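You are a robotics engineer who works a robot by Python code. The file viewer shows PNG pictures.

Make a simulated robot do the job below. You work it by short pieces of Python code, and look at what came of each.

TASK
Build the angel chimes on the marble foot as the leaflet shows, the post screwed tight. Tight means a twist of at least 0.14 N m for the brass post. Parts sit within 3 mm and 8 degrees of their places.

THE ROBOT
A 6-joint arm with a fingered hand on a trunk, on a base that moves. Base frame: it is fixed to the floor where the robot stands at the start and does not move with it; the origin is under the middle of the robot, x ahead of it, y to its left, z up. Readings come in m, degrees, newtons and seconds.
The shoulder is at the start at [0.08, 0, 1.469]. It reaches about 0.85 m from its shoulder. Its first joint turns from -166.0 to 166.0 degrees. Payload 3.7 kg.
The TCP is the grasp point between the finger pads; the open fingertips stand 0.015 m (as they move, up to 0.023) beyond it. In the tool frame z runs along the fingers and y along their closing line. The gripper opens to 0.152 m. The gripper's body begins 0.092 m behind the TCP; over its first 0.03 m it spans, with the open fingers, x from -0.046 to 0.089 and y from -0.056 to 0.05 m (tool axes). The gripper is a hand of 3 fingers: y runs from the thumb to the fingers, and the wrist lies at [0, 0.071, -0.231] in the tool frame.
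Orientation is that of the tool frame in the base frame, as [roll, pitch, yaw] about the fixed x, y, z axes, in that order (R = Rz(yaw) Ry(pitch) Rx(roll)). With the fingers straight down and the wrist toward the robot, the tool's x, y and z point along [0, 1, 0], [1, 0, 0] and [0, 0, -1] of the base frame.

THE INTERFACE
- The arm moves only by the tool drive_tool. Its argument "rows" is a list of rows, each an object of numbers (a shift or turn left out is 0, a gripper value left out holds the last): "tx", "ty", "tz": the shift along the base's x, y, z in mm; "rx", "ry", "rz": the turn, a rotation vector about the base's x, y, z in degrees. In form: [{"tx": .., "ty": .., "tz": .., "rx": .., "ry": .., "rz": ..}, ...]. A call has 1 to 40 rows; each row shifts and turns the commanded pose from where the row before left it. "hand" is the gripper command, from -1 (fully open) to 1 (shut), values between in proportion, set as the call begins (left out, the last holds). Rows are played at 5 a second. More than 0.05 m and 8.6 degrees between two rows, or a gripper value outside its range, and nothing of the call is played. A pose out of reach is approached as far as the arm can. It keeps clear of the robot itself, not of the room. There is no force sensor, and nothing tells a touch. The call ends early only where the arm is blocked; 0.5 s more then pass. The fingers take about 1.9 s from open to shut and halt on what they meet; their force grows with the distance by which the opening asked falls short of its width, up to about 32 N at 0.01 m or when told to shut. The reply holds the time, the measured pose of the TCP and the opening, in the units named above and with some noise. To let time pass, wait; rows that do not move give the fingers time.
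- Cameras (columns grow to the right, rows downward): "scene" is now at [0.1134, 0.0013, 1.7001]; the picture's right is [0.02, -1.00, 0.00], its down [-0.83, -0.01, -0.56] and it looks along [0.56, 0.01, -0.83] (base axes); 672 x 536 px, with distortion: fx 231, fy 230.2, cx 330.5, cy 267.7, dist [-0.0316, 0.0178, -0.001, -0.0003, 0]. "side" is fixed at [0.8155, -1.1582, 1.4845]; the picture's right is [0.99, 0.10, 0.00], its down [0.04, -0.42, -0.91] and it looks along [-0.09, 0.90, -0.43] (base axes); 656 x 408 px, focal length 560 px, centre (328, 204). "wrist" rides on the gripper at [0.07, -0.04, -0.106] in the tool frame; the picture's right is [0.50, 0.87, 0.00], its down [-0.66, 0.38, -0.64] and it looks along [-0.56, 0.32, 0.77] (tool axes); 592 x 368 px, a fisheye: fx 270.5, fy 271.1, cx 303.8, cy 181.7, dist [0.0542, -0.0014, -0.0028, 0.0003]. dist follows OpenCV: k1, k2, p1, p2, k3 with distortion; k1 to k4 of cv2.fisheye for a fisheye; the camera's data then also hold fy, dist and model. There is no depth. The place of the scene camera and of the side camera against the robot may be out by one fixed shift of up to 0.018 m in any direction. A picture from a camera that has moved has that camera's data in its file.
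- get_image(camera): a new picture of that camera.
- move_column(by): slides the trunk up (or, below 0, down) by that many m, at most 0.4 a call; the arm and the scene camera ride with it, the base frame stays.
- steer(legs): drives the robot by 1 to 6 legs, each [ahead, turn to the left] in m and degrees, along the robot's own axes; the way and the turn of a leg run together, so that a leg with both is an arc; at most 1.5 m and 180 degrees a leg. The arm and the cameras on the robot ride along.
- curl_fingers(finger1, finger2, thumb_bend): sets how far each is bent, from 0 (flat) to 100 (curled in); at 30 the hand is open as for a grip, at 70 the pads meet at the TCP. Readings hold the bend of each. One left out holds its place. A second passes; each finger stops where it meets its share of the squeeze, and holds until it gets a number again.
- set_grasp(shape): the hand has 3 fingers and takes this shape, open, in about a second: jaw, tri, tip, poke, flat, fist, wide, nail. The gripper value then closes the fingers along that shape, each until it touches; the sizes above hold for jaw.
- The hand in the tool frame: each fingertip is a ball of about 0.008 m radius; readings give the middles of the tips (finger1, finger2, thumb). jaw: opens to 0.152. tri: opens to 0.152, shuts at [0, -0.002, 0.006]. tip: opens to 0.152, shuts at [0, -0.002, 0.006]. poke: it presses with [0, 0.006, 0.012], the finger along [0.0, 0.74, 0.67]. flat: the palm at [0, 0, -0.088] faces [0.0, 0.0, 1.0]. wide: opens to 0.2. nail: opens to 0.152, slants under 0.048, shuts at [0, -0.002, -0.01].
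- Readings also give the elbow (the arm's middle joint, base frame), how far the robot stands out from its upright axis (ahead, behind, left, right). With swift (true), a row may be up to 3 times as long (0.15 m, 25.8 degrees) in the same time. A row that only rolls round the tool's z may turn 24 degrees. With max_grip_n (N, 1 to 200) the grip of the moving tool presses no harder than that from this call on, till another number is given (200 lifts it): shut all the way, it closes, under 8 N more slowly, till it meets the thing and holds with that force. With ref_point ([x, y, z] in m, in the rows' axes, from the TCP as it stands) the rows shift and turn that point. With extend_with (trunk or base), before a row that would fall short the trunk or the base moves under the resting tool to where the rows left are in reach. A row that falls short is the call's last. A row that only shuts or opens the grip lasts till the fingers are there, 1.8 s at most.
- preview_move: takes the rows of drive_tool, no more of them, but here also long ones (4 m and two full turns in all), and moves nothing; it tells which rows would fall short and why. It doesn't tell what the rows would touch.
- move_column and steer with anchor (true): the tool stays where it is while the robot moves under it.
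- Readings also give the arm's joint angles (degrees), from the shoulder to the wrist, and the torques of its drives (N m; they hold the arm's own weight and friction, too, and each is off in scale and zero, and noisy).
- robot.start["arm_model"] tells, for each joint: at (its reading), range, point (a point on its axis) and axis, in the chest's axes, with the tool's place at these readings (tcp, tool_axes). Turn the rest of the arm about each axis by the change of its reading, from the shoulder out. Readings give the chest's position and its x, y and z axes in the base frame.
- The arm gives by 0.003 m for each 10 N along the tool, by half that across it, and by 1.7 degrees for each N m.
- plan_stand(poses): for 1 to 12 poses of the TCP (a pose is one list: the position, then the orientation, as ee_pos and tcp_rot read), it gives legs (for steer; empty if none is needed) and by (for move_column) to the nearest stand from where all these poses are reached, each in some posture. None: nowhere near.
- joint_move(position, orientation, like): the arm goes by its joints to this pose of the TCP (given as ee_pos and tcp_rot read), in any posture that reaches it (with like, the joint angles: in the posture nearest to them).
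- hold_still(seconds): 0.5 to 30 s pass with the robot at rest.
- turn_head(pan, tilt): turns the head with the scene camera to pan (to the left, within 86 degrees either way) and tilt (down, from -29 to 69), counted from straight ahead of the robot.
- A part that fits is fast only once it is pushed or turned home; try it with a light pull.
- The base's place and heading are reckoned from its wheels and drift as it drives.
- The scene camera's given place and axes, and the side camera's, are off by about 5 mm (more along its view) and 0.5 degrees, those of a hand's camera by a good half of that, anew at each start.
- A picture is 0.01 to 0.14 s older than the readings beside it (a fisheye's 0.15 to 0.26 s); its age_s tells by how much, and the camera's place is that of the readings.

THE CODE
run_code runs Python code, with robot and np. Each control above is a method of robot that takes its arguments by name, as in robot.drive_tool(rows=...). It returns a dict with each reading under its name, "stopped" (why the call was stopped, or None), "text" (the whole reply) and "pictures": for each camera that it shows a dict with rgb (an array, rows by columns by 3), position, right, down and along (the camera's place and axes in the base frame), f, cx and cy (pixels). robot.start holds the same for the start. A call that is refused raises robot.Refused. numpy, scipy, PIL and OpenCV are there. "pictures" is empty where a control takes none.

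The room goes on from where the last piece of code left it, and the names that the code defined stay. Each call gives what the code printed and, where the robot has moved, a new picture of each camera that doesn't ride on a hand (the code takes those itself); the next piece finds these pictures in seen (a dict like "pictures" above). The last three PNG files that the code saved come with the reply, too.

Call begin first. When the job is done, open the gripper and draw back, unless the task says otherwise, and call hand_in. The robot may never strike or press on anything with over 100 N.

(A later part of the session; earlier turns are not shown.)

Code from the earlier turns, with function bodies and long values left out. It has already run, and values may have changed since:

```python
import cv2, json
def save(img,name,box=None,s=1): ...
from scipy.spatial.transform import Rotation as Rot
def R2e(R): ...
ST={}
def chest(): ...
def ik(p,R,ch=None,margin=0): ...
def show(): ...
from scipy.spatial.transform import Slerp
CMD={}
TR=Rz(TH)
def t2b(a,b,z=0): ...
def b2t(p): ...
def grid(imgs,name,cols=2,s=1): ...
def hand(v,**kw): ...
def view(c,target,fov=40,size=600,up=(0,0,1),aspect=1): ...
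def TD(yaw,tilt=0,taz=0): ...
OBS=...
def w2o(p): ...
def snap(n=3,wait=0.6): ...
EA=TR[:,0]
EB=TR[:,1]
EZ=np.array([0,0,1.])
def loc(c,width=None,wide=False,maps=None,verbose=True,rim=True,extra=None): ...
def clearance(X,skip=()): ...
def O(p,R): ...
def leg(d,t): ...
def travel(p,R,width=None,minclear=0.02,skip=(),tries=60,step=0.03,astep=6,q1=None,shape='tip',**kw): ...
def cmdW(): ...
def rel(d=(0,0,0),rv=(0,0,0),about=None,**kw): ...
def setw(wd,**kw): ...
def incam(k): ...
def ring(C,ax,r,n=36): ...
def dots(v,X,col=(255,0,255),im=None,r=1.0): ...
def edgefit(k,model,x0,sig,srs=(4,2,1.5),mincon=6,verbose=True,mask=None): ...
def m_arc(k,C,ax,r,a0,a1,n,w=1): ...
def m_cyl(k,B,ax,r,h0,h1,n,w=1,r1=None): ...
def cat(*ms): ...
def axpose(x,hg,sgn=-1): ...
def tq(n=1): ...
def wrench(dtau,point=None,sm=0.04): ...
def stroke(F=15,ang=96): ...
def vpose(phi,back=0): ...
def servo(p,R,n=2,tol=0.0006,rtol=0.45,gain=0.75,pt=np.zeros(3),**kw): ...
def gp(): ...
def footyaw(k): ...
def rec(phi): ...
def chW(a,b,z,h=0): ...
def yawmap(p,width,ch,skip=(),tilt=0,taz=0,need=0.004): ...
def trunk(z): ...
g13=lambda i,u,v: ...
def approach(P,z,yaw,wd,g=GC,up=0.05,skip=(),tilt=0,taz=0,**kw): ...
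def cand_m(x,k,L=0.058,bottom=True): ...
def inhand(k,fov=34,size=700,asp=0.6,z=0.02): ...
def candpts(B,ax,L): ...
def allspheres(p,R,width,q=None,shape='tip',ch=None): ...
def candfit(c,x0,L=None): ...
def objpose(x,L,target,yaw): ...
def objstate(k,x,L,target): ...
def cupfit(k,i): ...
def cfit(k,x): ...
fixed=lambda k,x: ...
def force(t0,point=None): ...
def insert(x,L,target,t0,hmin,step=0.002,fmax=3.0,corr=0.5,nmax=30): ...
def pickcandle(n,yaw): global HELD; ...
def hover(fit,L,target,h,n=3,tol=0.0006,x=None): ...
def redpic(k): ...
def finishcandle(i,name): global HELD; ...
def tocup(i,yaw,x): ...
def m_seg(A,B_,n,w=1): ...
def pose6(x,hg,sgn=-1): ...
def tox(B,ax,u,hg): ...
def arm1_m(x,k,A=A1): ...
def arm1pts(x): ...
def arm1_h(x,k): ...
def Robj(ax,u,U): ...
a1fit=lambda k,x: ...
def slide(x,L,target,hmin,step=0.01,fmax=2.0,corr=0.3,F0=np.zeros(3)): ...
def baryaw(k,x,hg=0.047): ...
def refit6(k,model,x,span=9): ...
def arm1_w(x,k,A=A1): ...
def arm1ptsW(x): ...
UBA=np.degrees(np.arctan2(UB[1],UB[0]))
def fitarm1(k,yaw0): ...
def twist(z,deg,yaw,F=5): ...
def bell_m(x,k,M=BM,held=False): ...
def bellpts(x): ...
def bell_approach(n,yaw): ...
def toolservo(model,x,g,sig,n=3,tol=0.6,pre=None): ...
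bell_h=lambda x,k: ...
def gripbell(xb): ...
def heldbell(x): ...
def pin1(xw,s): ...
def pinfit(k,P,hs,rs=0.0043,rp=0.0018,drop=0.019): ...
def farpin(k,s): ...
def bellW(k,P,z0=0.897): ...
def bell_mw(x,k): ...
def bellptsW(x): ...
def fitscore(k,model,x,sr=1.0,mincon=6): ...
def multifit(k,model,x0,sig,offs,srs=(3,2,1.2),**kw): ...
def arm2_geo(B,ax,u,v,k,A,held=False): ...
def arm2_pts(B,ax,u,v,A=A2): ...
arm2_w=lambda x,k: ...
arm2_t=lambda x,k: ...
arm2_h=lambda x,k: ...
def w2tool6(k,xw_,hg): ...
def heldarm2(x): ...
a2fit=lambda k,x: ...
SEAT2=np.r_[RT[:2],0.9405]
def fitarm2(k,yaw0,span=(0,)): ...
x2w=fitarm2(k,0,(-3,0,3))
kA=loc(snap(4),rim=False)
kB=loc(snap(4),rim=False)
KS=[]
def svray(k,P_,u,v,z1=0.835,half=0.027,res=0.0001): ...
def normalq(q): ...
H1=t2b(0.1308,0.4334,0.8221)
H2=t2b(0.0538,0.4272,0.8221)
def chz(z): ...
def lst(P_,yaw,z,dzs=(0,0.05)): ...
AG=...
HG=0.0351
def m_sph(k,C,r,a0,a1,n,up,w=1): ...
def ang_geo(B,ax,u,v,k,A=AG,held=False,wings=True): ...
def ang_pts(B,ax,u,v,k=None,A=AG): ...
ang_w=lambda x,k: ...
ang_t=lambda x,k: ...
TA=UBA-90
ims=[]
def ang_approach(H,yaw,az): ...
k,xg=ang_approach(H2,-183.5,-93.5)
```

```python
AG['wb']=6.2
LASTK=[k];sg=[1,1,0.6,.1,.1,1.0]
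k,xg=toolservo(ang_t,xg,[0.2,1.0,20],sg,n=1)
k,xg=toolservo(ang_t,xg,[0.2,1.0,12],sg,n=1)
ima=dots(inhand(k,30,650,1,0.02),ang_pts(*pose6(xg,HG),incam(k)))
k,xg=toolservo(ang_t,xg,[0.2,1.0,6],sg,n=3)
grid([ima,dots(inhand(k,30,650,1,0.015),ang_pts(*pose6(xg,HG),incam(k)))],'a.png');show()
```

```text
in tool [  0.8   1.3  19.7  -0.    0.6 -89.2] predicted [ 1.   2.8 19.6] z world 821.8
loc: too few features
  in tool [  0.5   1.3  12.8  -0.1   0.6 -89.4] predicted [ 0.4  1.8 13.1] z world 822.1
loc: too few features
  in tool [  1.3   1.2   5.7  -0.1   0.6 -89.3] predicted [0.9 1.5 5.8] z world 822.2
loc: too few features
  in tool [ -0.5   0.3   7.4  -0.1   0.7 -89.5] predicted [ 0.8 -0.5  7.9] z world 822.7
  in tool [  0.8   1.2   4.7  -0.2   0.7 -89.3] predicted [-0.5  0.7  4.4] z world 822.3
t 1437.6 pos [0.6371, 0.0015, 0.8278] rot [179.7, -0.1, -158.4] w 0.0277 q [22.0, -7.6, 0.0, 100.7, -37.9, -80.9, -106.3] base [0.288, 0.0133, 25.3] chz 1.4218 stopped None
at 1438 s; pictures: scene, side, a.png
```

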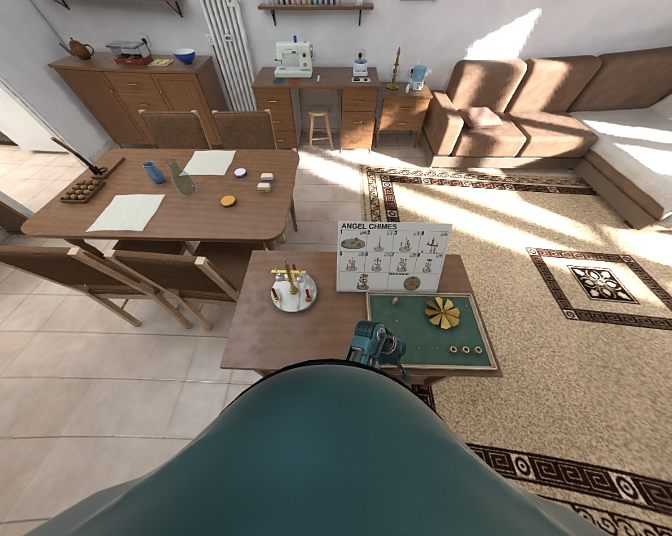

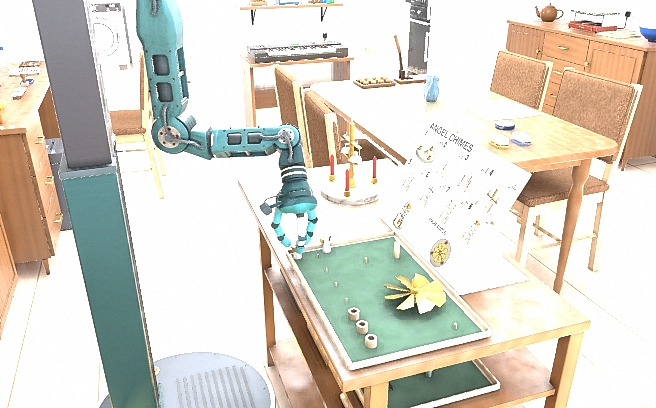

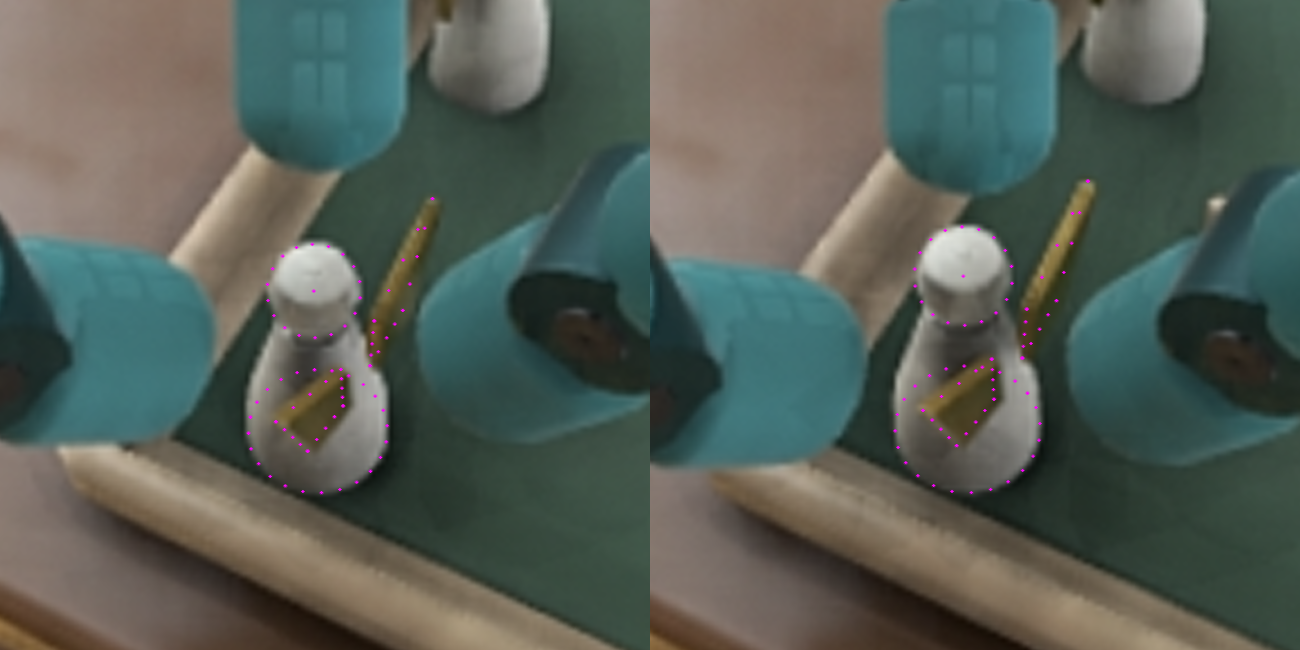

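```python
def fine(model,x,g,sig,tolxy=1.0,tolz=0.6,n=5):
    k=LASTK[0]
    for i in range(n):
        d=x[:3]-np.array(g)
        if np.linalg.norm(d[:2])<tolxy and abs(d[2])<tolz: break
        c0=LASTK[0];rel(CMD['R']@d*0.6e-3,step=0.005);k=loc(snap(3,0.5),rim=False,verbose=False);LASTK[0]=k
        x0=x.copy();x0[:3]=k['Rt'].T@(c0['pt']+c0['Rt']@(x[:3]*1e-3)-k['pt'])*1000
        x=edgefit(incam(k),model,x0,sig,srs=(3,2,1.2),verbose=False);print('  in tool',x.round(1),'predicted',x0[:3].round(1))
    return k,x
k,xg=fine(ang_t,xg,[0.2,1.0,5.9],sg)
```

```text
loc: too few features
  in tool [  0.3   1.4   5.6  -0.2   0.7 -89.2] predicted [1.1 2.  6.8]
at 1438 s; pictures: scene, side
```

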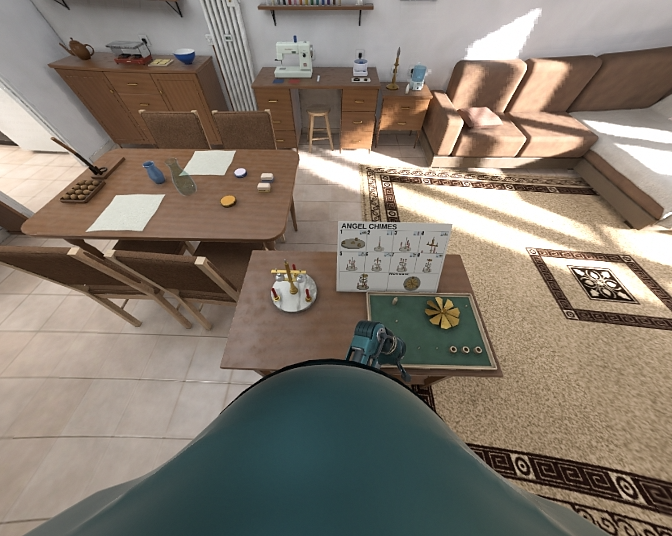

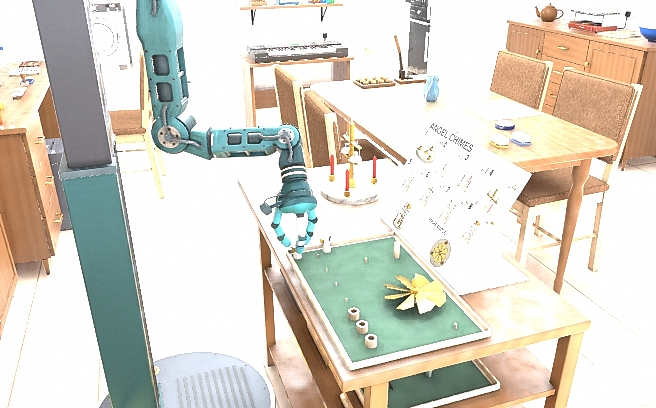

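```python
setw(0.019);hand(1,max_grip_n=4);print(ST['fingertips'],ST['gripper_width'])
def angfit(k,x,sig=(1,1,.7,4,4,5),verbose=True,srs=(3,2,1.2)):
    kk=incam(k);raw=k['raw'] if 'raw' in k else k
    return edgefit(kk,ang_t,x,sig,srs=srs,mask=FM,verbose=verbose)
kb=snap(4)
def fingermask(k):
    h=cv2.cvtColor(k['rgb'],cv2.COLOR_RGB2HSV);m=((h[...,0]>82)&(h[...,0]<105)&(h[...,1]>70)).astype(np.uint8)
    m=cv2.morphologyEx(m,cv2.MORPH_CLOSE,np.ones((3,3),np.uint8));return cv2.dilate(m,np.ones((3,3),np.uint8))*255
FM=fingermask(kb);xa=angfit(kb,xg)
rel(EZ*0.004,step=0.002);kc=snap(4);FM=fingermask(kc);xa2=angfit(kc,xa);print(ST['fingertips'],ST['gripper_width'])
grid([dots(inhand(k_,26,650,1,0.015),ang_pts(*pose6(x_,HG),incam(k_))) for k_,x_ in((kb,xa),(kc,xa2))],'a.png')
```

```text
[[0.0098, 0.0063, 0.0057], [-0.0099, 0.0062, 0.0063], [0.0002, -0.0112, 0.0055]] 0.0067
edgefit 41 / 66 med px 0.10 [ -1.2    1.95   5.08  -3.53   0.96 -90.49] sd [0.28 0.2  0.48 0.29 0.25 0.45]
edgefit 42 / 66 med px 0.11 [ -1.08   1.88   4.94  -3.53   0.92 -90.13] sd [0.27 0.2  0.47 0.28 0.25 0.44]
[[0.0098, 0.0063, 0.0057], [-0.0099, 0.0062, 0.0063], [0.0002, -0.0112, 0.0055]] 0.0068
at 1443 s; pictures: scene, side, a.png
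```

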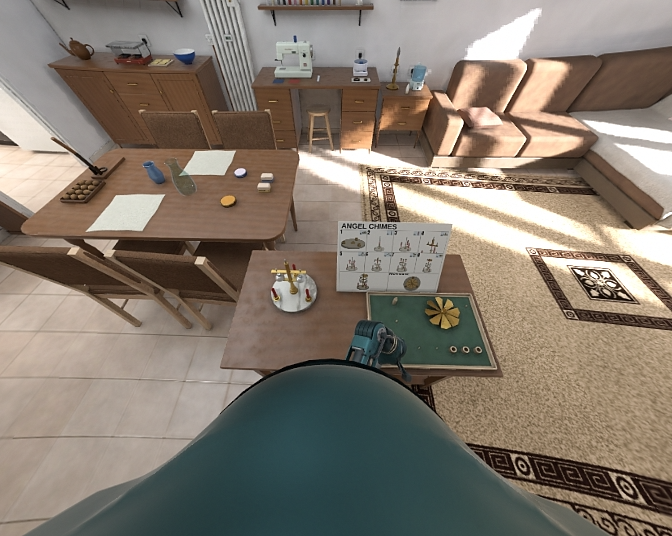

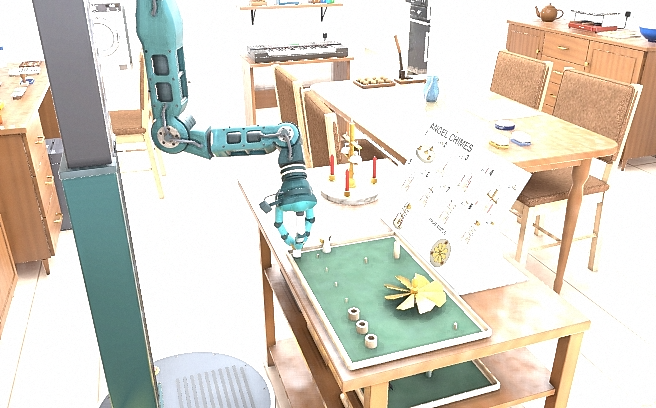

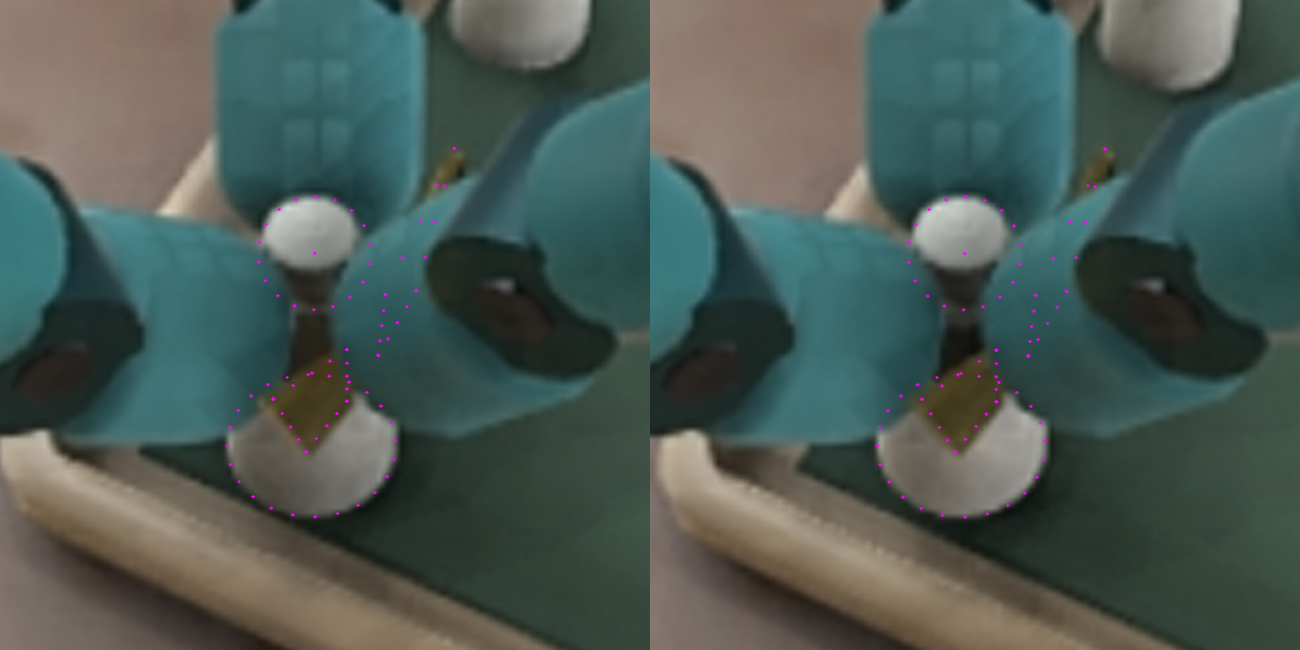

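```python
rel(EZ*0.05,step=0.01)
OBS.pop('ang2')
def heldang(x):
    B,ax,u,v=pose6(x,HG);return np.array([np.r_[B+ax*0.009,0.0105],np.r_[B+ax*0.019,0.008]]+[np.r_[B+u*0.0062+s*v*l+ax*z,0.003] for s in(-1,1) for l,z in((0.016,0.035),(0.013,0.028),(0.0105,0.022))])
HELD=heldang(xa2)
travel(t2b(0.12,0.33,0.90),TD(-175),step=0.015)
kc=snap(5);FM=fingermask(kc);x0=xa2.copy();x0[:3]=[-0.3,1.5,5.4];xg=angfit(kc,x0,sig=(.5,.5,.4,4,4,5));print((pose6(xg,HG)[0]*1000).round(2))
save(dots(inhand(kc,26,700,1,0.015),ang_pts(*pose6(xg,HG),incam(kc))),'a.png')
def pin2(x,s): B,ax,u,v=pose6(x,0,1);return SEAT2+s*np.r_[u[:2],0]/np.linalg.norm(u[:2])*0.044+EZ*0.0185
PL=pin2(x2w,1);print(b2t(PL))
B,ax,u,v=pose6(xg,HG);Rg=Robj(ax,u,EA);print(R2e(TR.T@Rg))
for h in(0.04,0.02,0.003,-0.008,-0.0154):
    po,Ro=O(PL+EZ*h-Rg@B,Rg);so=[q.round(0) for q in ik(po,Ro,None,1) if q[3]>10 and q[5]<0]
    print(h,so,clearance(allspheres(po,Ro,0.007,so[0]),('p2L','barB')),clearance(allspheres(po,Ro,0.022,so[0]),('p2L','barB')))
```

```text
edgefit 39 / 66 med px 0.13 [ -0.76   1.83   4.84  -2.88   0.81 -88.73] sd [0.2  0.16 0.33 0.27 0.26 0.5 ]
[ 1.    1.34 39.9 ]
[0.3238 0.8063 0.959 ]
[179.1911   2.8814 -88.7747]
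0.04 [array([ -25.,   37.,    0.,   82.,  -13.,  -82., -158.])] (np.float64(0.024201448435155083), 'post') (np.float64(0.019515124790183136), 'post')
0.02 [array([ -25.,   36.,    0.,   80.,  -13.,  -79., -157.])] (np.float64(0.013831811592935143), 'post') (np.float64(0.011013213636954271), 'post')
0.003 [array([ -25.,   35.,    0.,   78.,  -13.,  -76., -156.])] (np.float64(0.0066094356617202), 'post') (np.float64(0.006027992063414846), 'post')
-0.008 [array([ -25.,   35.,    0.,   76.,  -13.,  -74., -156.])] (np.float64(0.0042400580241784246), 'post') (np.float64(0.004364167268597334), 'post')
-0.0154 [array([ -25.,   34.,    0.,   75.,  -13.,  -73., -155.])] (np.float64(0.003865608108503475), 'post') (np.float64(0.0029838246100473385), 'tubeB')
at 1447 s; pictures: scene, side, a.png
```

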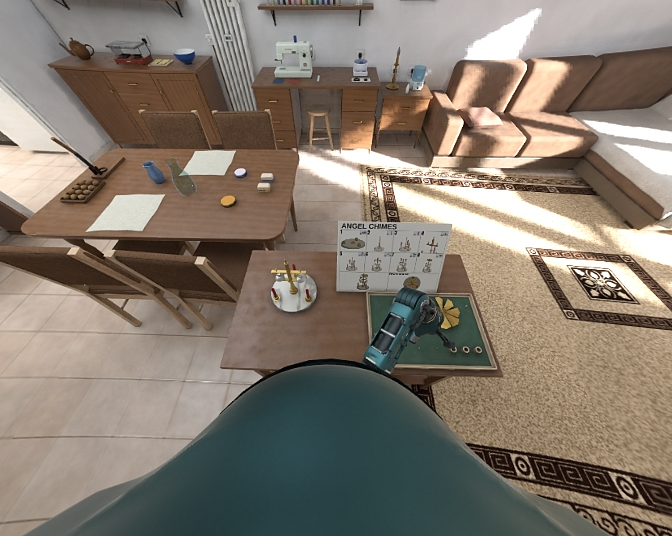

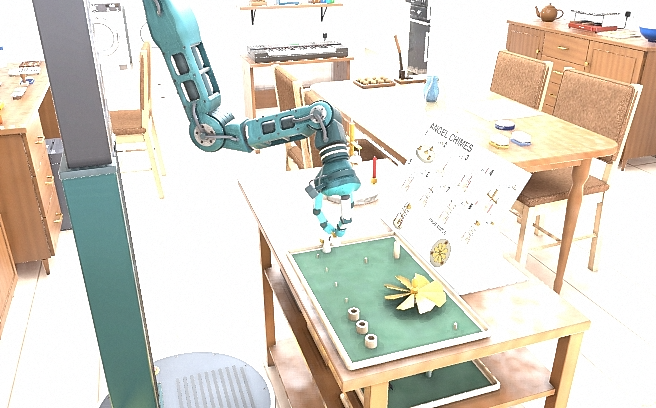

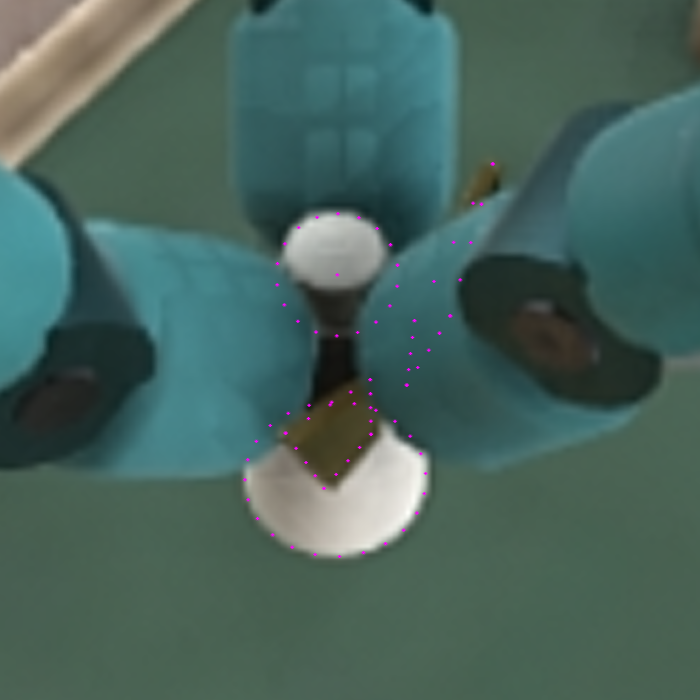

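```python
Rg=Rot.from_rotvec([0,0,-2],degrees=True).as_matrix()@Slerp([0,1],Rot.from_matrix([Rg,TD(-88.8)]))(0.35).as_matrix()
for h in(0.003,-0.0154):
    po,Ro=O(PL+EZ*h-Rg@B,Rg);print(clearance(allspheres(po,Ro,0.007),('p2L','barB')),clearance(allspheres(po,Ro,0.022),('p2L','barB')))
travel(t2b(0.16,0.45,0.99),TD(-160),step=0.02)
travel(t2b(0.2,0.62,1.02),TD(-135),step=0.02)
ph=PL+EZ*0.04-Rg@B
travel(t2b(0.21,0.80,ph[2]),TD(-105),step=0.02,minclear=0.03)
travel(ph-EA*0.04+EB*0.02,Rg,step=0.015,minclear=0.03)
travel(ph,Rg,step=0.01)
k=loc(snap(4));FM=fingermask(k);xg2=angfit(k,xg,sig=(.4,.4,.3,2,2,3),srs=(2,1.2));objstate(k,xg2,HG,PL);x2w=fitarm2(k,0,(-3,0,3));show()
save(dots(view(k,SEAT2+EB*0.02,50,800,EZ),arm2_pts(*pose6(x2w,0,1))),'a.png')
```

```text
(np.float64(0.008789809545127283), 'post') (np.float64(0.008137816940748777), 'post')
(np.float64(0.006162985276459599), 'post') (np.float64(0.0050958258056147555), 'tubeB')
loc 1 33 med 0.21 corr [-0.5  1.9  0.2  1.5  0.4 -0.4] sd [0.4 0.4 0.4 1.  1.  1.2]
edgefit 42 / 66 med px 0.13 [ -1.07   1.88   4.59  -1.63  -0.34 -89.6 ] sd [0.17 0.12 0.26 0.26 0.21 0.38]
  bottom-target mm [ 1.1  0.7 39. ] tilt [ 0.66 -0.44]
   7.43 [739.4 413.9 940.7   0.   -0.1 114.1]
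   7.43 [739.4 413.9 940.7  -0.   -0.1 114.1]
   7.42 [739.4 413.9 940.7  -0.   -0.1 114.1]
arm2 offset [-0.  -0.9  0.2] tilt [ 0.  -0.1] yaw -0.3
t 1457.5 pos [0.7217, 0.4587, 1.0366] rot [179.7, 2.1, -65.1] w 0.0072 q [-25.3, 37.2, 0.0, 82.0, -14.7, -82.2, -156.4] base [0.288, 0.0133, 25.3] chz 1.4212 stopped None
at 1458 s; pictures: scene, side, a.png
```

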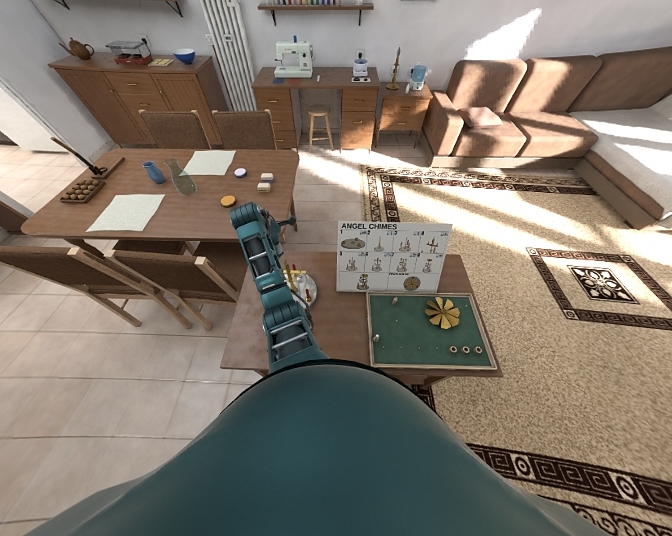

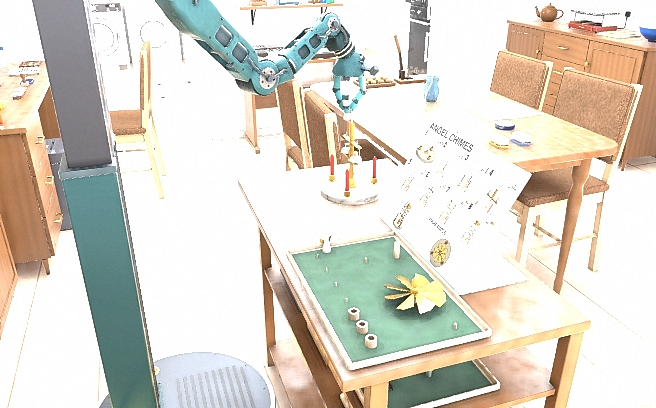

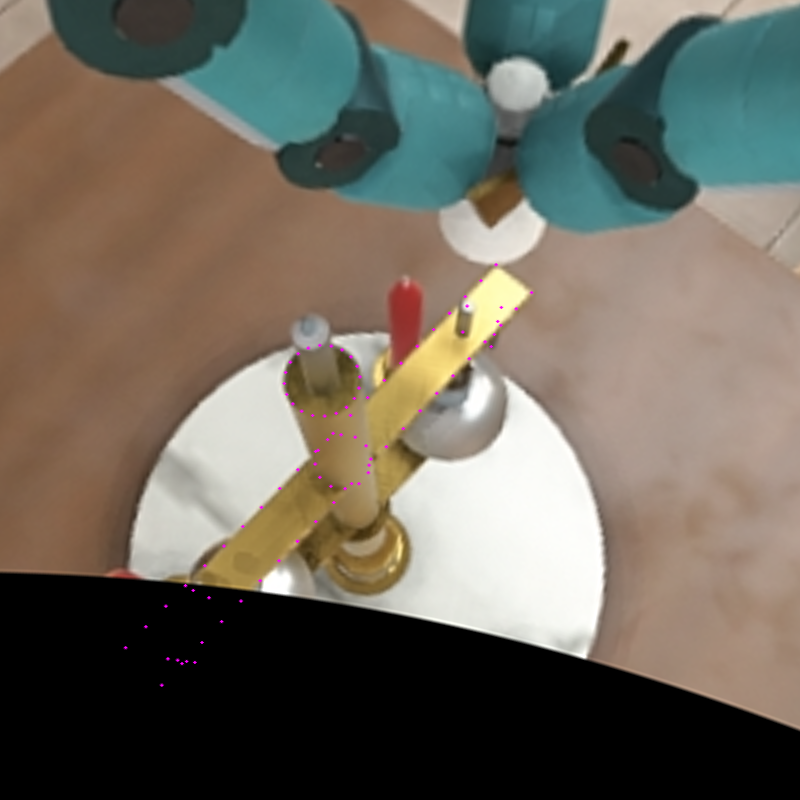

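```python
def pin2fit(k,P):
    m=lambda x,kk:cat(m_cyl(kk,P+np.r_[x*1e-3,0],EZ,0.0019,-0.013,-0.003,7),m_arc(kk,P+np.r_[x*1e-3,-0.0153],EZ,0.0019,-70,70,5),m_sph(kk,P+np.r_[x*1e-3,-0.0017],0.0018,-60,60,5,EZ,0.5))
    x=edgefit(k,m,[0,0],[.6,.6],srs=(1.5,1.0),mincon=5,verbose=False);print('  pin corr',(TR.T@np.r_[x,0]).round(2));return P+np.r_[x*1e-3,0]
def pin2w(x,s): B,ax,u,v=pose6(x,0,1);return np.r_[(B+s*u*0.044+ax*0.0185)[:2],0.959]
PLa=pin2fit(k,pin2w(x2w,1));print(b2t(pin2w(x2w,1)),b2t(PLa))
pv=lambda k,P_:dots(view(k,P_,14,450,EZ),np.r_[ring(P_-EZ*0.0017,EZ,0.0019,10),ring(P_-EZ*0.0153,EZ,0.0019,10)])
av=lambda k,x:dots(inhand(k,22,450,1,0.02),ang_pts(*pose6(x,HG),incam(k)))
ims=[pv(k,PLa),av(k,xg2)]
rel(-EZ*0.015,step=0.006)
k=loc(snap(4));FM=fingermask(k);xg3=angfit(k,xg,sig=(.4,.4,.3,2,2,3),srs=(2,1.2));objstate(k,xg3,HG,PLa);x2w=fitarm2(k,0,(0,))
PLb=pin2fit(k,pin2w(x2w,1));print(b2t(pin2w(x2w,1)),b2t(PLb),(pose6(xg3,HG)[0]*1000).round(2))
grid(ims+[pv(k,PLb),av(k,xg3)],'a.png')
```

```text
pin corr [-0.29  0.32  0.  ]
[0.3239 0.8053 0.959 ] [0.3236 0.8056 0.959 ]
loc 1 31 med 0.17 corr [-1.   0.4 -0.2  0.2  0.8 -0.2] sd [0.4 0.4 0.3 1.1 1.1 1.2]
edgefit 43 / 66 med px 0.17 [ -1.18   1.91   4.55  -2.09  -1.   -89.83] sd [0.17 0.12 0.26 0.26 0.21 0.38]
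  bottom-target mm [ 0.7  1.7 23.9] tilt [1.39 0.04]
   6.68 [739.5 414.1 941.8   0.4  -0.2 114.4]
arm2 offset [ 0.2 -0.8  1.3] tilt [ 0.4 -0.2] yaw 0.0
  pin corr [-0.05  0.17  0.  ]
[0.3239 0.8053 0.959 ] [0.3239 0.8055 0.959 ] [ 0.1   2.53 39.62]
at 1459 s; pictures: scene, side, a.png
```

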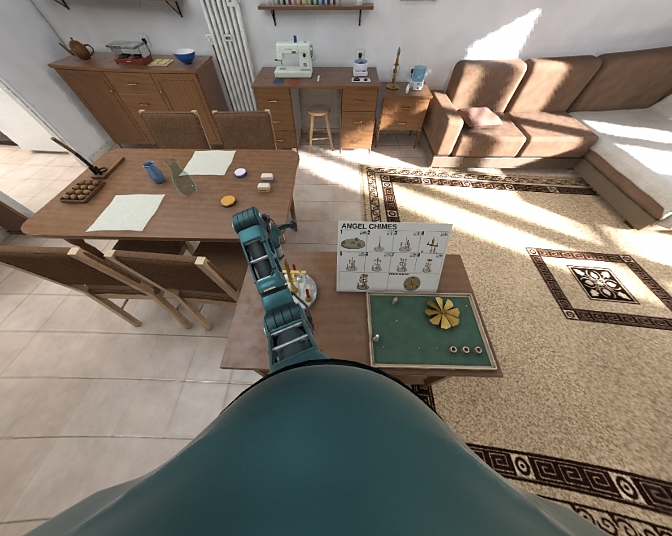

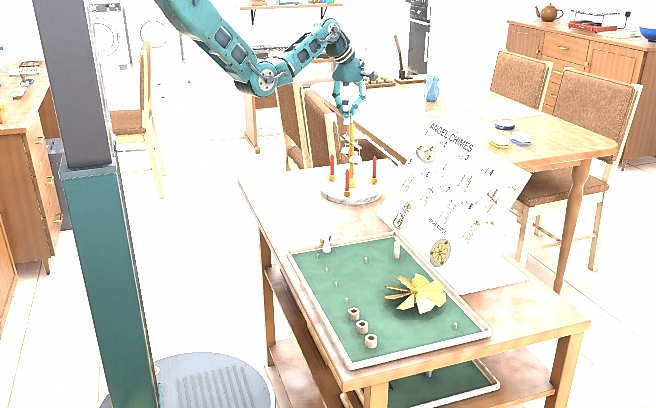

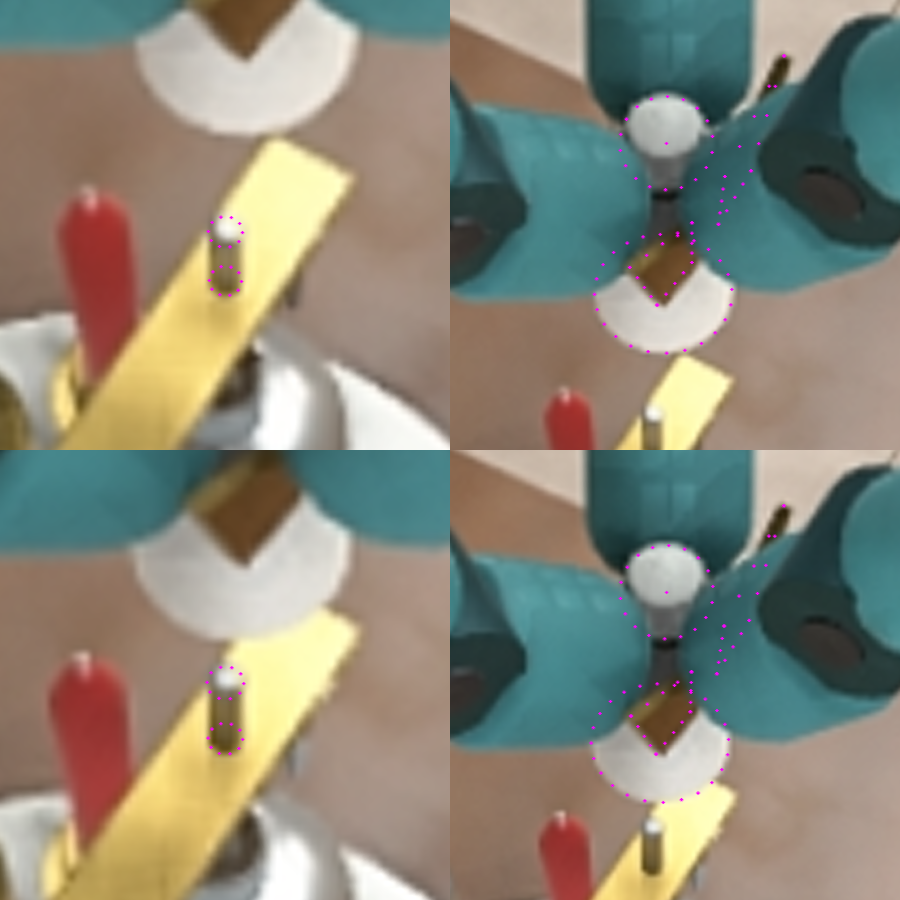

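```python
def gfit(k,x):
    global FM
    FM=fingermask(k);x0=x.copy();x0[:3]=0.5*x[:3]+0.5*HEAD0
    return angfit(k,x0,sig=(.4,.4,.25,2,2,3),srs=(2,1.2),verbose=False)
def insert2(fit,x,L,target,t0,hmin,step=0.002,fmax=1.0,corr=0.5,nmax=30):
    for i in range(nmax):
        k=loc(snap(2,0),verbose=False) if i else loc(snap(2,0.5),verbose=False)
        x=fit(k,x);B,ax=axpose(x,L);Bw=k['pt']+k['Rt']@B;d=Bw-target;F=force(t0,w2o(Bw))
        print('  at',(TR.T@d*1000).round(1),'F',F.round(1),'x',x.round(1),'tilt',np.degrees(TR.T@k['Rt']@ax)[:2].round(1))
        if F[2]<-fmax or np.abs(F[:2]).max()>1.5 or d[2]<hmin+0.0004: break
        if np.abs(np.degrees(k['Rt']@ax)[:2]).max()>6: break
        rel(np.r_[-d[:2]*corr,-min(step,d[2]-hmin)],step=0.001)
    return k,x,d,F
HEAD0=np.array([-1.0,1.85,4.9]);PL2=(PLa+PLb)/2;xg=xg3
rel(-EZ*0.012-EB*0.0015-EA*0.0007,step=0.006)
k,xg,Bw,aw=hover(gfit,HG,PL2,0.003,x=xg,tol=0.0005,n=5)
t0=tq(2)
k,xg,d,F=insert2(gfit,xg,HG,PL2,t0,-0.006,step=0.0015,corr=0.4,fmax=0.8)
save(dots(inhand(k,40,700,1,0.03),ang_pts(*pose6(xg,HG),incam(k))),'a.png')
```

```text
bottom-target mm [ 0.3  1.7 12. ] tilt [1.44 0.43]
  bottom-target mm [ 0.6 -0.9  3.1] tilt [1.03 0.7 ]
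  bottom-target mm [0.8 0.  3.1] tilt [ 0.93 -0.76]
  bottom-target mm [-1.4  1.1  2.9] tilt [ 2.17 -0.1 ]
  bottom-target mm [ 0.2 -0.5  2.6] tilt [0.49 0.23]
  at [-0.2 -0.   2.6] F [ 0.  -0.1 -0.1] x [ -1.2   2.    4.6  -1.7  -0.5 -89.5] tilt [ 0.9 -0.3]
  at [-0.9 -0.5  1.7] F [ 0.   0.1 -0.2] x [ -1.4   2.    4.5  -2.1  -1.2 -89.8] tilt [1.6 0. ]
  at [ 0.3 -0.6  1.1] F [-0.   0.1  0. ] x [ -1.2   1.9   4.6  -2.   -0.1 -89.8] tilt [ 0.5 -0. ]
  at [-0.3  0.1 -0.7] F [-0.   0.1  0.2] x [ -1.2   2.    4.5  -1.9  -0.5 -89.7] tilt [ 0.8 -0.1]
  at [ 0.8  0.  -2.8] F [-0.1 -0.1  0.1] x [ -1.3   2.    4.6  -2.5  -1.4 -89.9] tilt [1.8 0.4]
  at [ 0.8 -0.2 -4.1] F [-0.  -0.1 -0. ] x [ -1.3   2.    4.6  -2.2  -0.7 -89.9] tilt [1.2 0. ]
  at [-0.4  0.3 -5.2] F [-0.1 -0.   0. ] x [ -1.3   2.1   4.5  -2.5  -0.3 -89.9] tilt [0.7 0.4]
  at [-0.1  0.3 -5.3] F [-0.8  0.3  0.7] x [ -1.4   2.1   4.5  -2.4   0.3 -90.1] tilt [0.1 0.4]
  at [-1.4  0.2 -6.2] F [-0.1  0.   0. ] x [ -1.4   2.2   4.5  -2.5  -0.2 -89.8] tilt [0.5 0.4]
at 1479 s; pictures: scene, side, a.png
```

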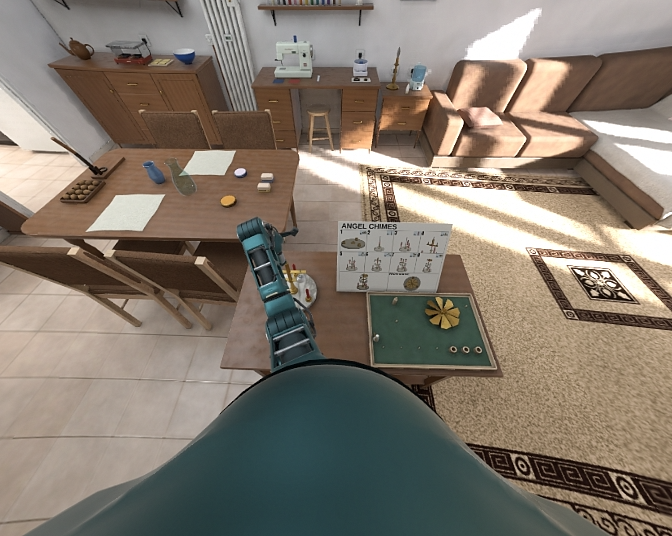

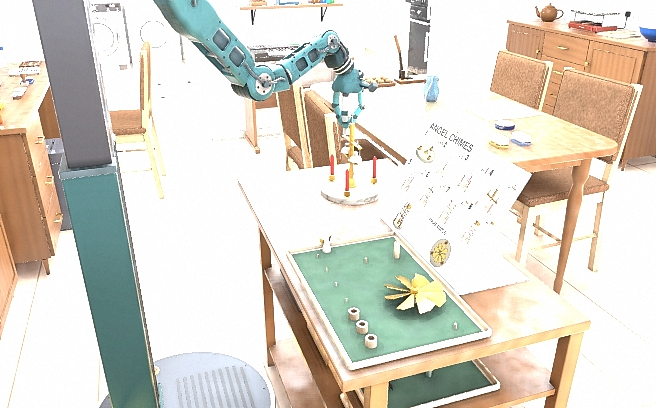

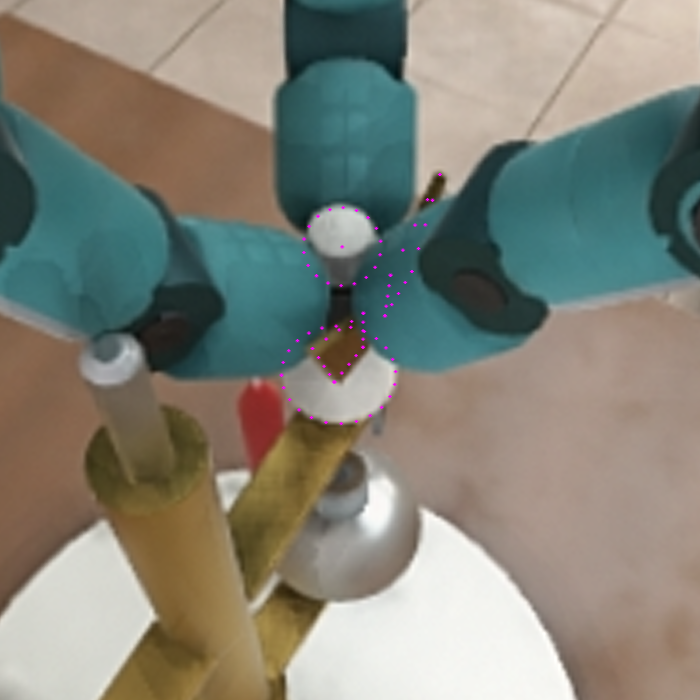

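```python
def angyaw(k,x): u=TR.T@k['Rt']@pose6(x,HG)[2];return np.degrees(np.arctan2(u[1],u[0]))
t0=tq(2)
k,xg,d,F=insert2(gfit,xg,HG,PL2,t0,-0.0175,step=0.002,corr=0.4,fmax=0.8,nmax=12)
print('angel yaw',angyaw(k,xg));k=loc(snap(3),verbose=False);x2w=fitarm2(k,0,(-2,0,2))
save(dots(inhand(k,40,700,1,0.03),ang_pts(*pose6(xg,HG),incam(k))),'a.png')
```

```text
at [-1.3  0.3 -6.5] F [-0.  0.  0.] x [ -1.2   2.2   4.5  -2.2   0.3 -89.9] tilt [0.  0.1]
  at [-0.8  0.  -8. ] F [ 0.  -0.1  0.1] x [ -1.5   2.2   4.5  -1.6  -1.  -90. ] tilt [ 1.4 -0.4]
  at [ -0.1   0.1 -11.3] F [-0.1 -0.1  0.3] x [ -1.4   2.2   4.5  -1.2  -0.3 -90. ] tilt [ 0.7 -0.9]
  at [ -0.2   0.1 -12.4] F [ 0.  -0.1  0.1] x [ -1.6   2.2   4.5  -2.1  -1.  -90.3] tilt [1.4 0. ]
  at [ -0.4   0.8 -14.7] F [ 0.2 -0.4 -0.5] x [ -1.5   2.3   4.5  -0.6  -1.2 -89.9] tilt [ 1.5 -1.4]
  at [  0.6   0.8 -16. ] F [ 0.3 -0.7 -1.7] x [ -1.7   2.2   4.4  -0.6  -0.5 -89.5] tilt [ 0.9 -1.4]
angel yaw -0.6831466687314336
   5.88 [739.8 414.1 941.7   0.1   0.4 112. ]
   5.85 [739.7 414.2 941.8   0.2   0.3 112.1]
   5.31 [738.9 414.2 941.9   1.    0.3 113.9]
arm2 offset [ 0.4 -0.9  1.2] tilt [0.1 0.4] yaw -2.4
at 1489 s; pictures: scene, side, a.png
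```

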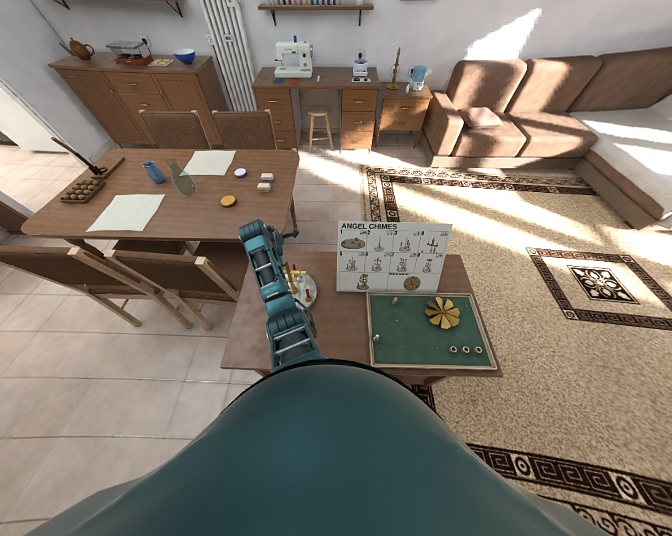

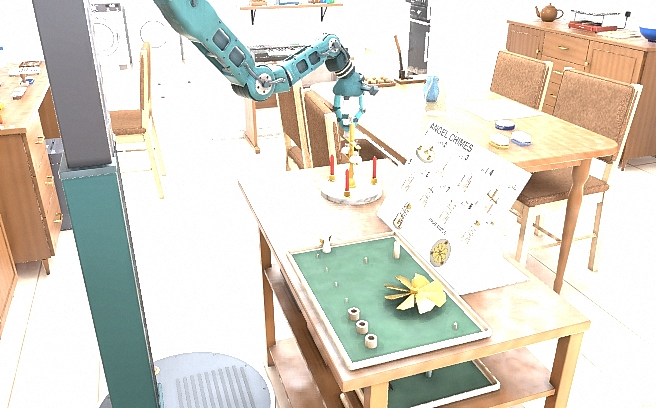

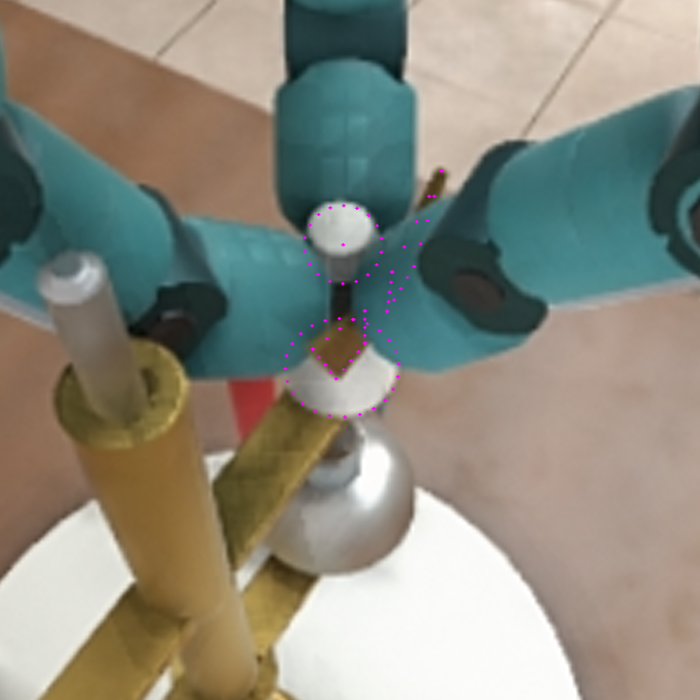

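```python
setw(0.019);HELD=np.zeros((0,4))
k1=loc(snap(3),verbose=False)
rel(EZ*0.012,step=0.003);rel(EZ*0.03,step=0.006)
k=loc(snap(4),verbose=False);x2w=fitarm2(k,-2,(-2,0,2))
def fitangW(k,P,az=0,span=(-6,0,6)):
    m=fingermask(k);x=multifit(k,ang_w,np.r_[P[:2]*1000,943.6+35.1,0,0,TA+az],[.7,.7,1.5,1.5,1.5,5],[(0,0,0,0,0,a) for a in span],srs=(3,2,1.2),mask=m)
    B=pose6(x,HG,1)[0];print('angel base',(b2t(B)*1000).round(1),'tilt',x[3:5].round(1),'yaw %.1f'%(x[5]-TA));return x
xL=fitangW(k,pin2w(x2w,1))
grid([inhand(k1,40,650,1,0.03)['rgb'],dots(view(k,PL2,40,650,EZ),np.r_[ang_pts(*pose6(xL,HG,1),k),arm2_pts(*pose6(x2w,0,1))])],'a.png');show()
```

```text
5.91 [739.5 413.4 941.6   0.    0.1 112.6]
   5.91 [739.6 413.4 941.9   0.2   0.  112.5]
   5.88 [739.8 413.6 941.7  -0.1  -0.1 111.7]
arm2 offset [-0.1 -1.4  1.1] tilt [0.  0.1] yaw -1.8
   7.80 [722.  454.9 979.5  -0.5   0.7  23. ]
   7.80 [722.1 454.9 979.6  -0.4   0.7  23.3]
   7.47 [722.9 454.8 979.5   1.    0.5  26.4]
angel base [325.  805.3 944.5] tilt [-0.5  0.7] yaw -1.4
t 1494.3 pos [0.7232, 0.4541, 1.0228] rot [179.7, 2.1, -65.1] w 0.019 q [-25.0, 35.9, 0.0, 81.0, -14.6, -79.9, -156.0] base [0.288, 0.0134, 25.3] chz 1.4212 stopped None
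at 1494 s; pictures: scene, side, a.png
```

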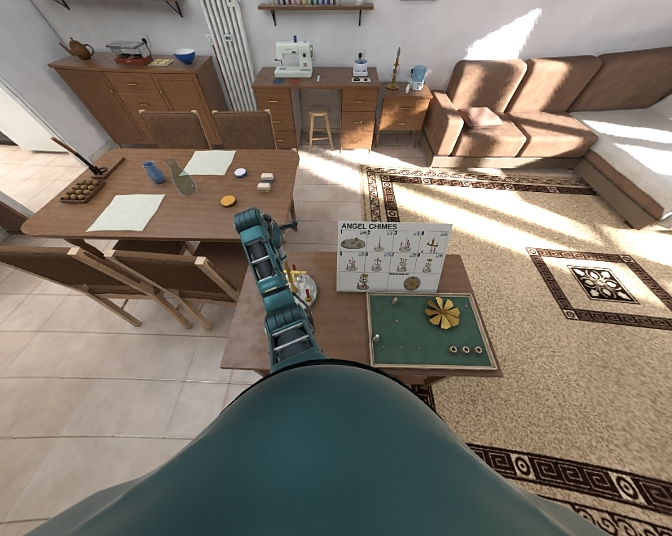

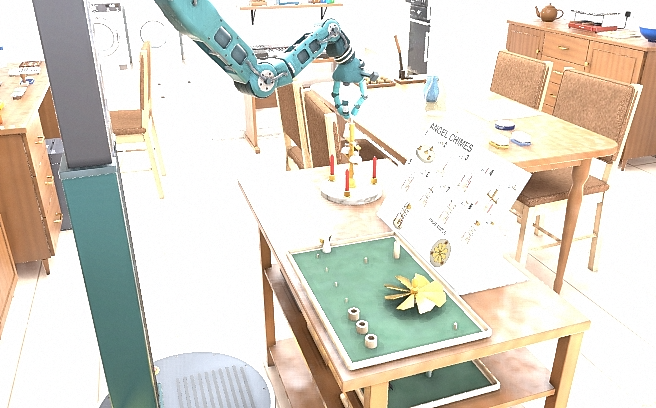

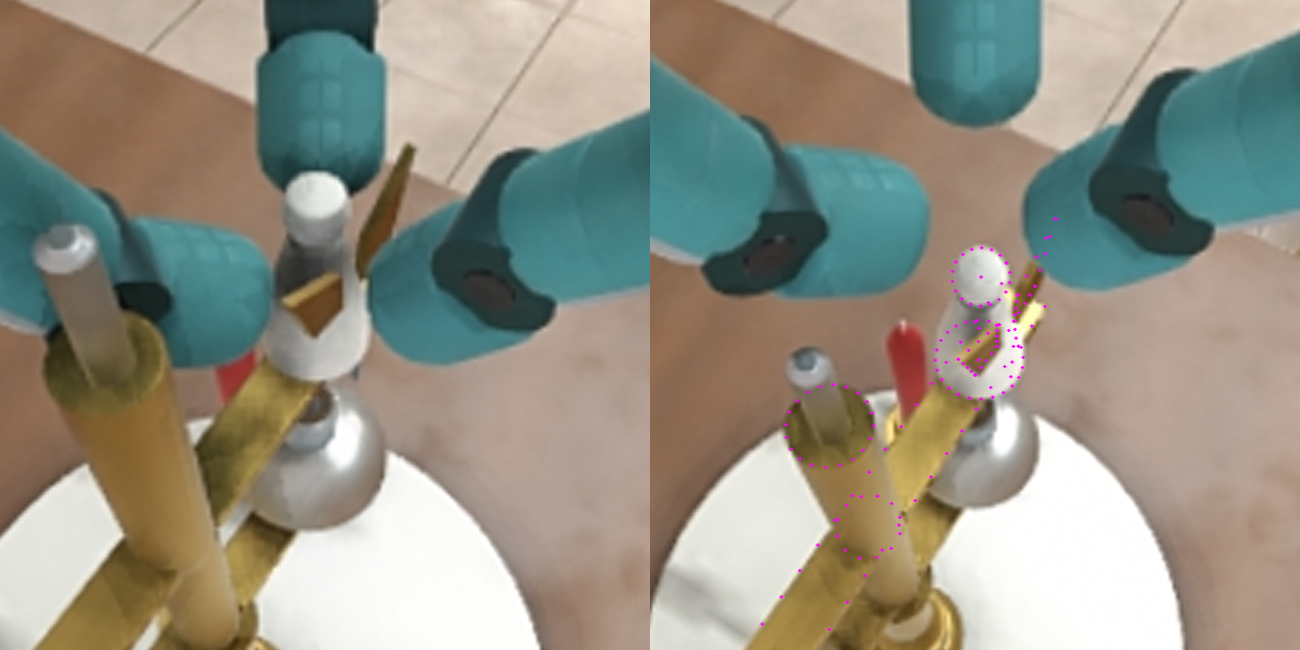

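```python
OBS['angL']=('c',0.325,0.8055,0.0105,0.943,0.985);OBS['angLw']=('b',np.array([0.3312,0.8055,0.972]),np.array([0.0015,0.0185,0.01]))
rel(EZ*0.025,step=0.01)
pc,Rc=cmdW();travel(pc-EA*0.09+EB*0.01,TD(-105),step=0.015,minclear=0.03)
travel(t2b(0.2,0.62,1.02),TD(-135),step=0.025,minclear=0.03)
travel(t2b(0.17,0.47,0.97),TD(-170),step=0.025)
trunk(1.475);show()
for dz in(0,0.03,0.05,0.07): print(dz,lst(H1,130.9,ST['chest position'][2],(dz,)))
for dz in(0,0.02,0.04,0.06): print(dz,lst(t2b(0.3224,0.7177,0.9785),30,ST['chest position'][2],(dz,)))
```

```text
t 1502.2 pos [0.7235, 0.0891, 0.9676] rot [-179.8, -0.3, -144.4] w 0.0191 q [8.6, 7.8, 0.0, 102.9, -37.9, -94.6, -117.6] base [0.288, 0.0135, 25.3] chz 1.4707 stopped None
0  | [ 17  16  60 -33 -99 -57]
0.03  | [  17   14   70  -34 -106  -61]
0.05  | [  17   14   76  -35 -109  -64]
0.07  | 
0  | [  -7   49   36   37 -101   69]
0.02  | [  -7   48   43   38 -105   73]
0.04  | [  -7   47   49   39 -109   76]
0.06  | [  -7   47   53   40 -112   79]
at 1502 s; pictures: scene, side
```

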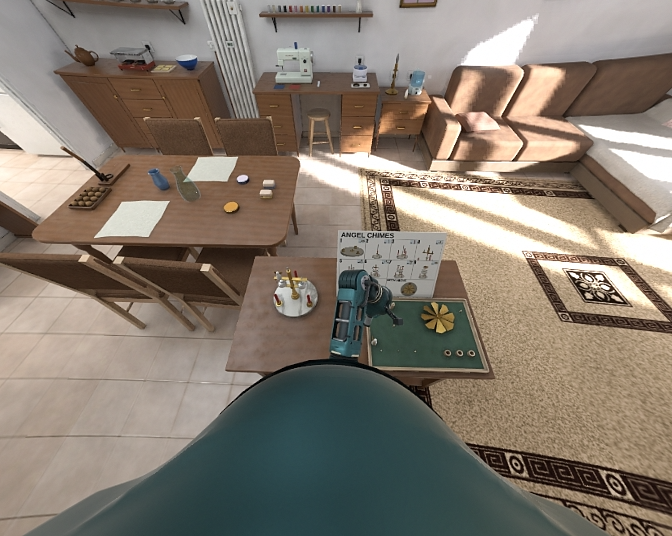

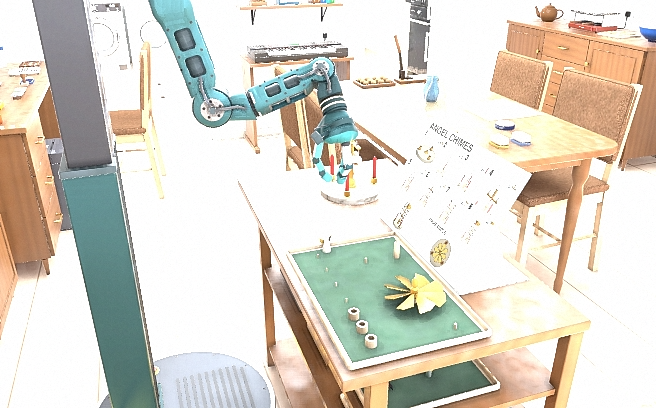

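```python
k,xg=ang_approach(H1,133.5,100.9);show()
```

```text
err mm [ 0.7 -0.3  1.4] deg [ 0.28 -0.14  0.15] n 10
   8.71 [-2.   1.2 33.8 -0.1 -0.2 32. ]
   8.71 [-2.   1.2 33.9 -0.1 -0.2 32. ]
   8.71 [-1.9  1.2 33.8 -0.1 -0.2 32. ]
pred [-1.1  1.8 33.7 -0.1 -0.3 32.5]
t 1507.3 pos [0.7013, 0.04, 0.8552] rot [-179.8, 0.0, 158.6] w 0.0283 q [16.8, 13.8, 0.0, 70.5, -35.3, -104.1, -62.6] base [0.2879, 0.0135, 25.3] chz 1.4706 stopped None
at 1507 s; pictures: scene, side, a.png
```

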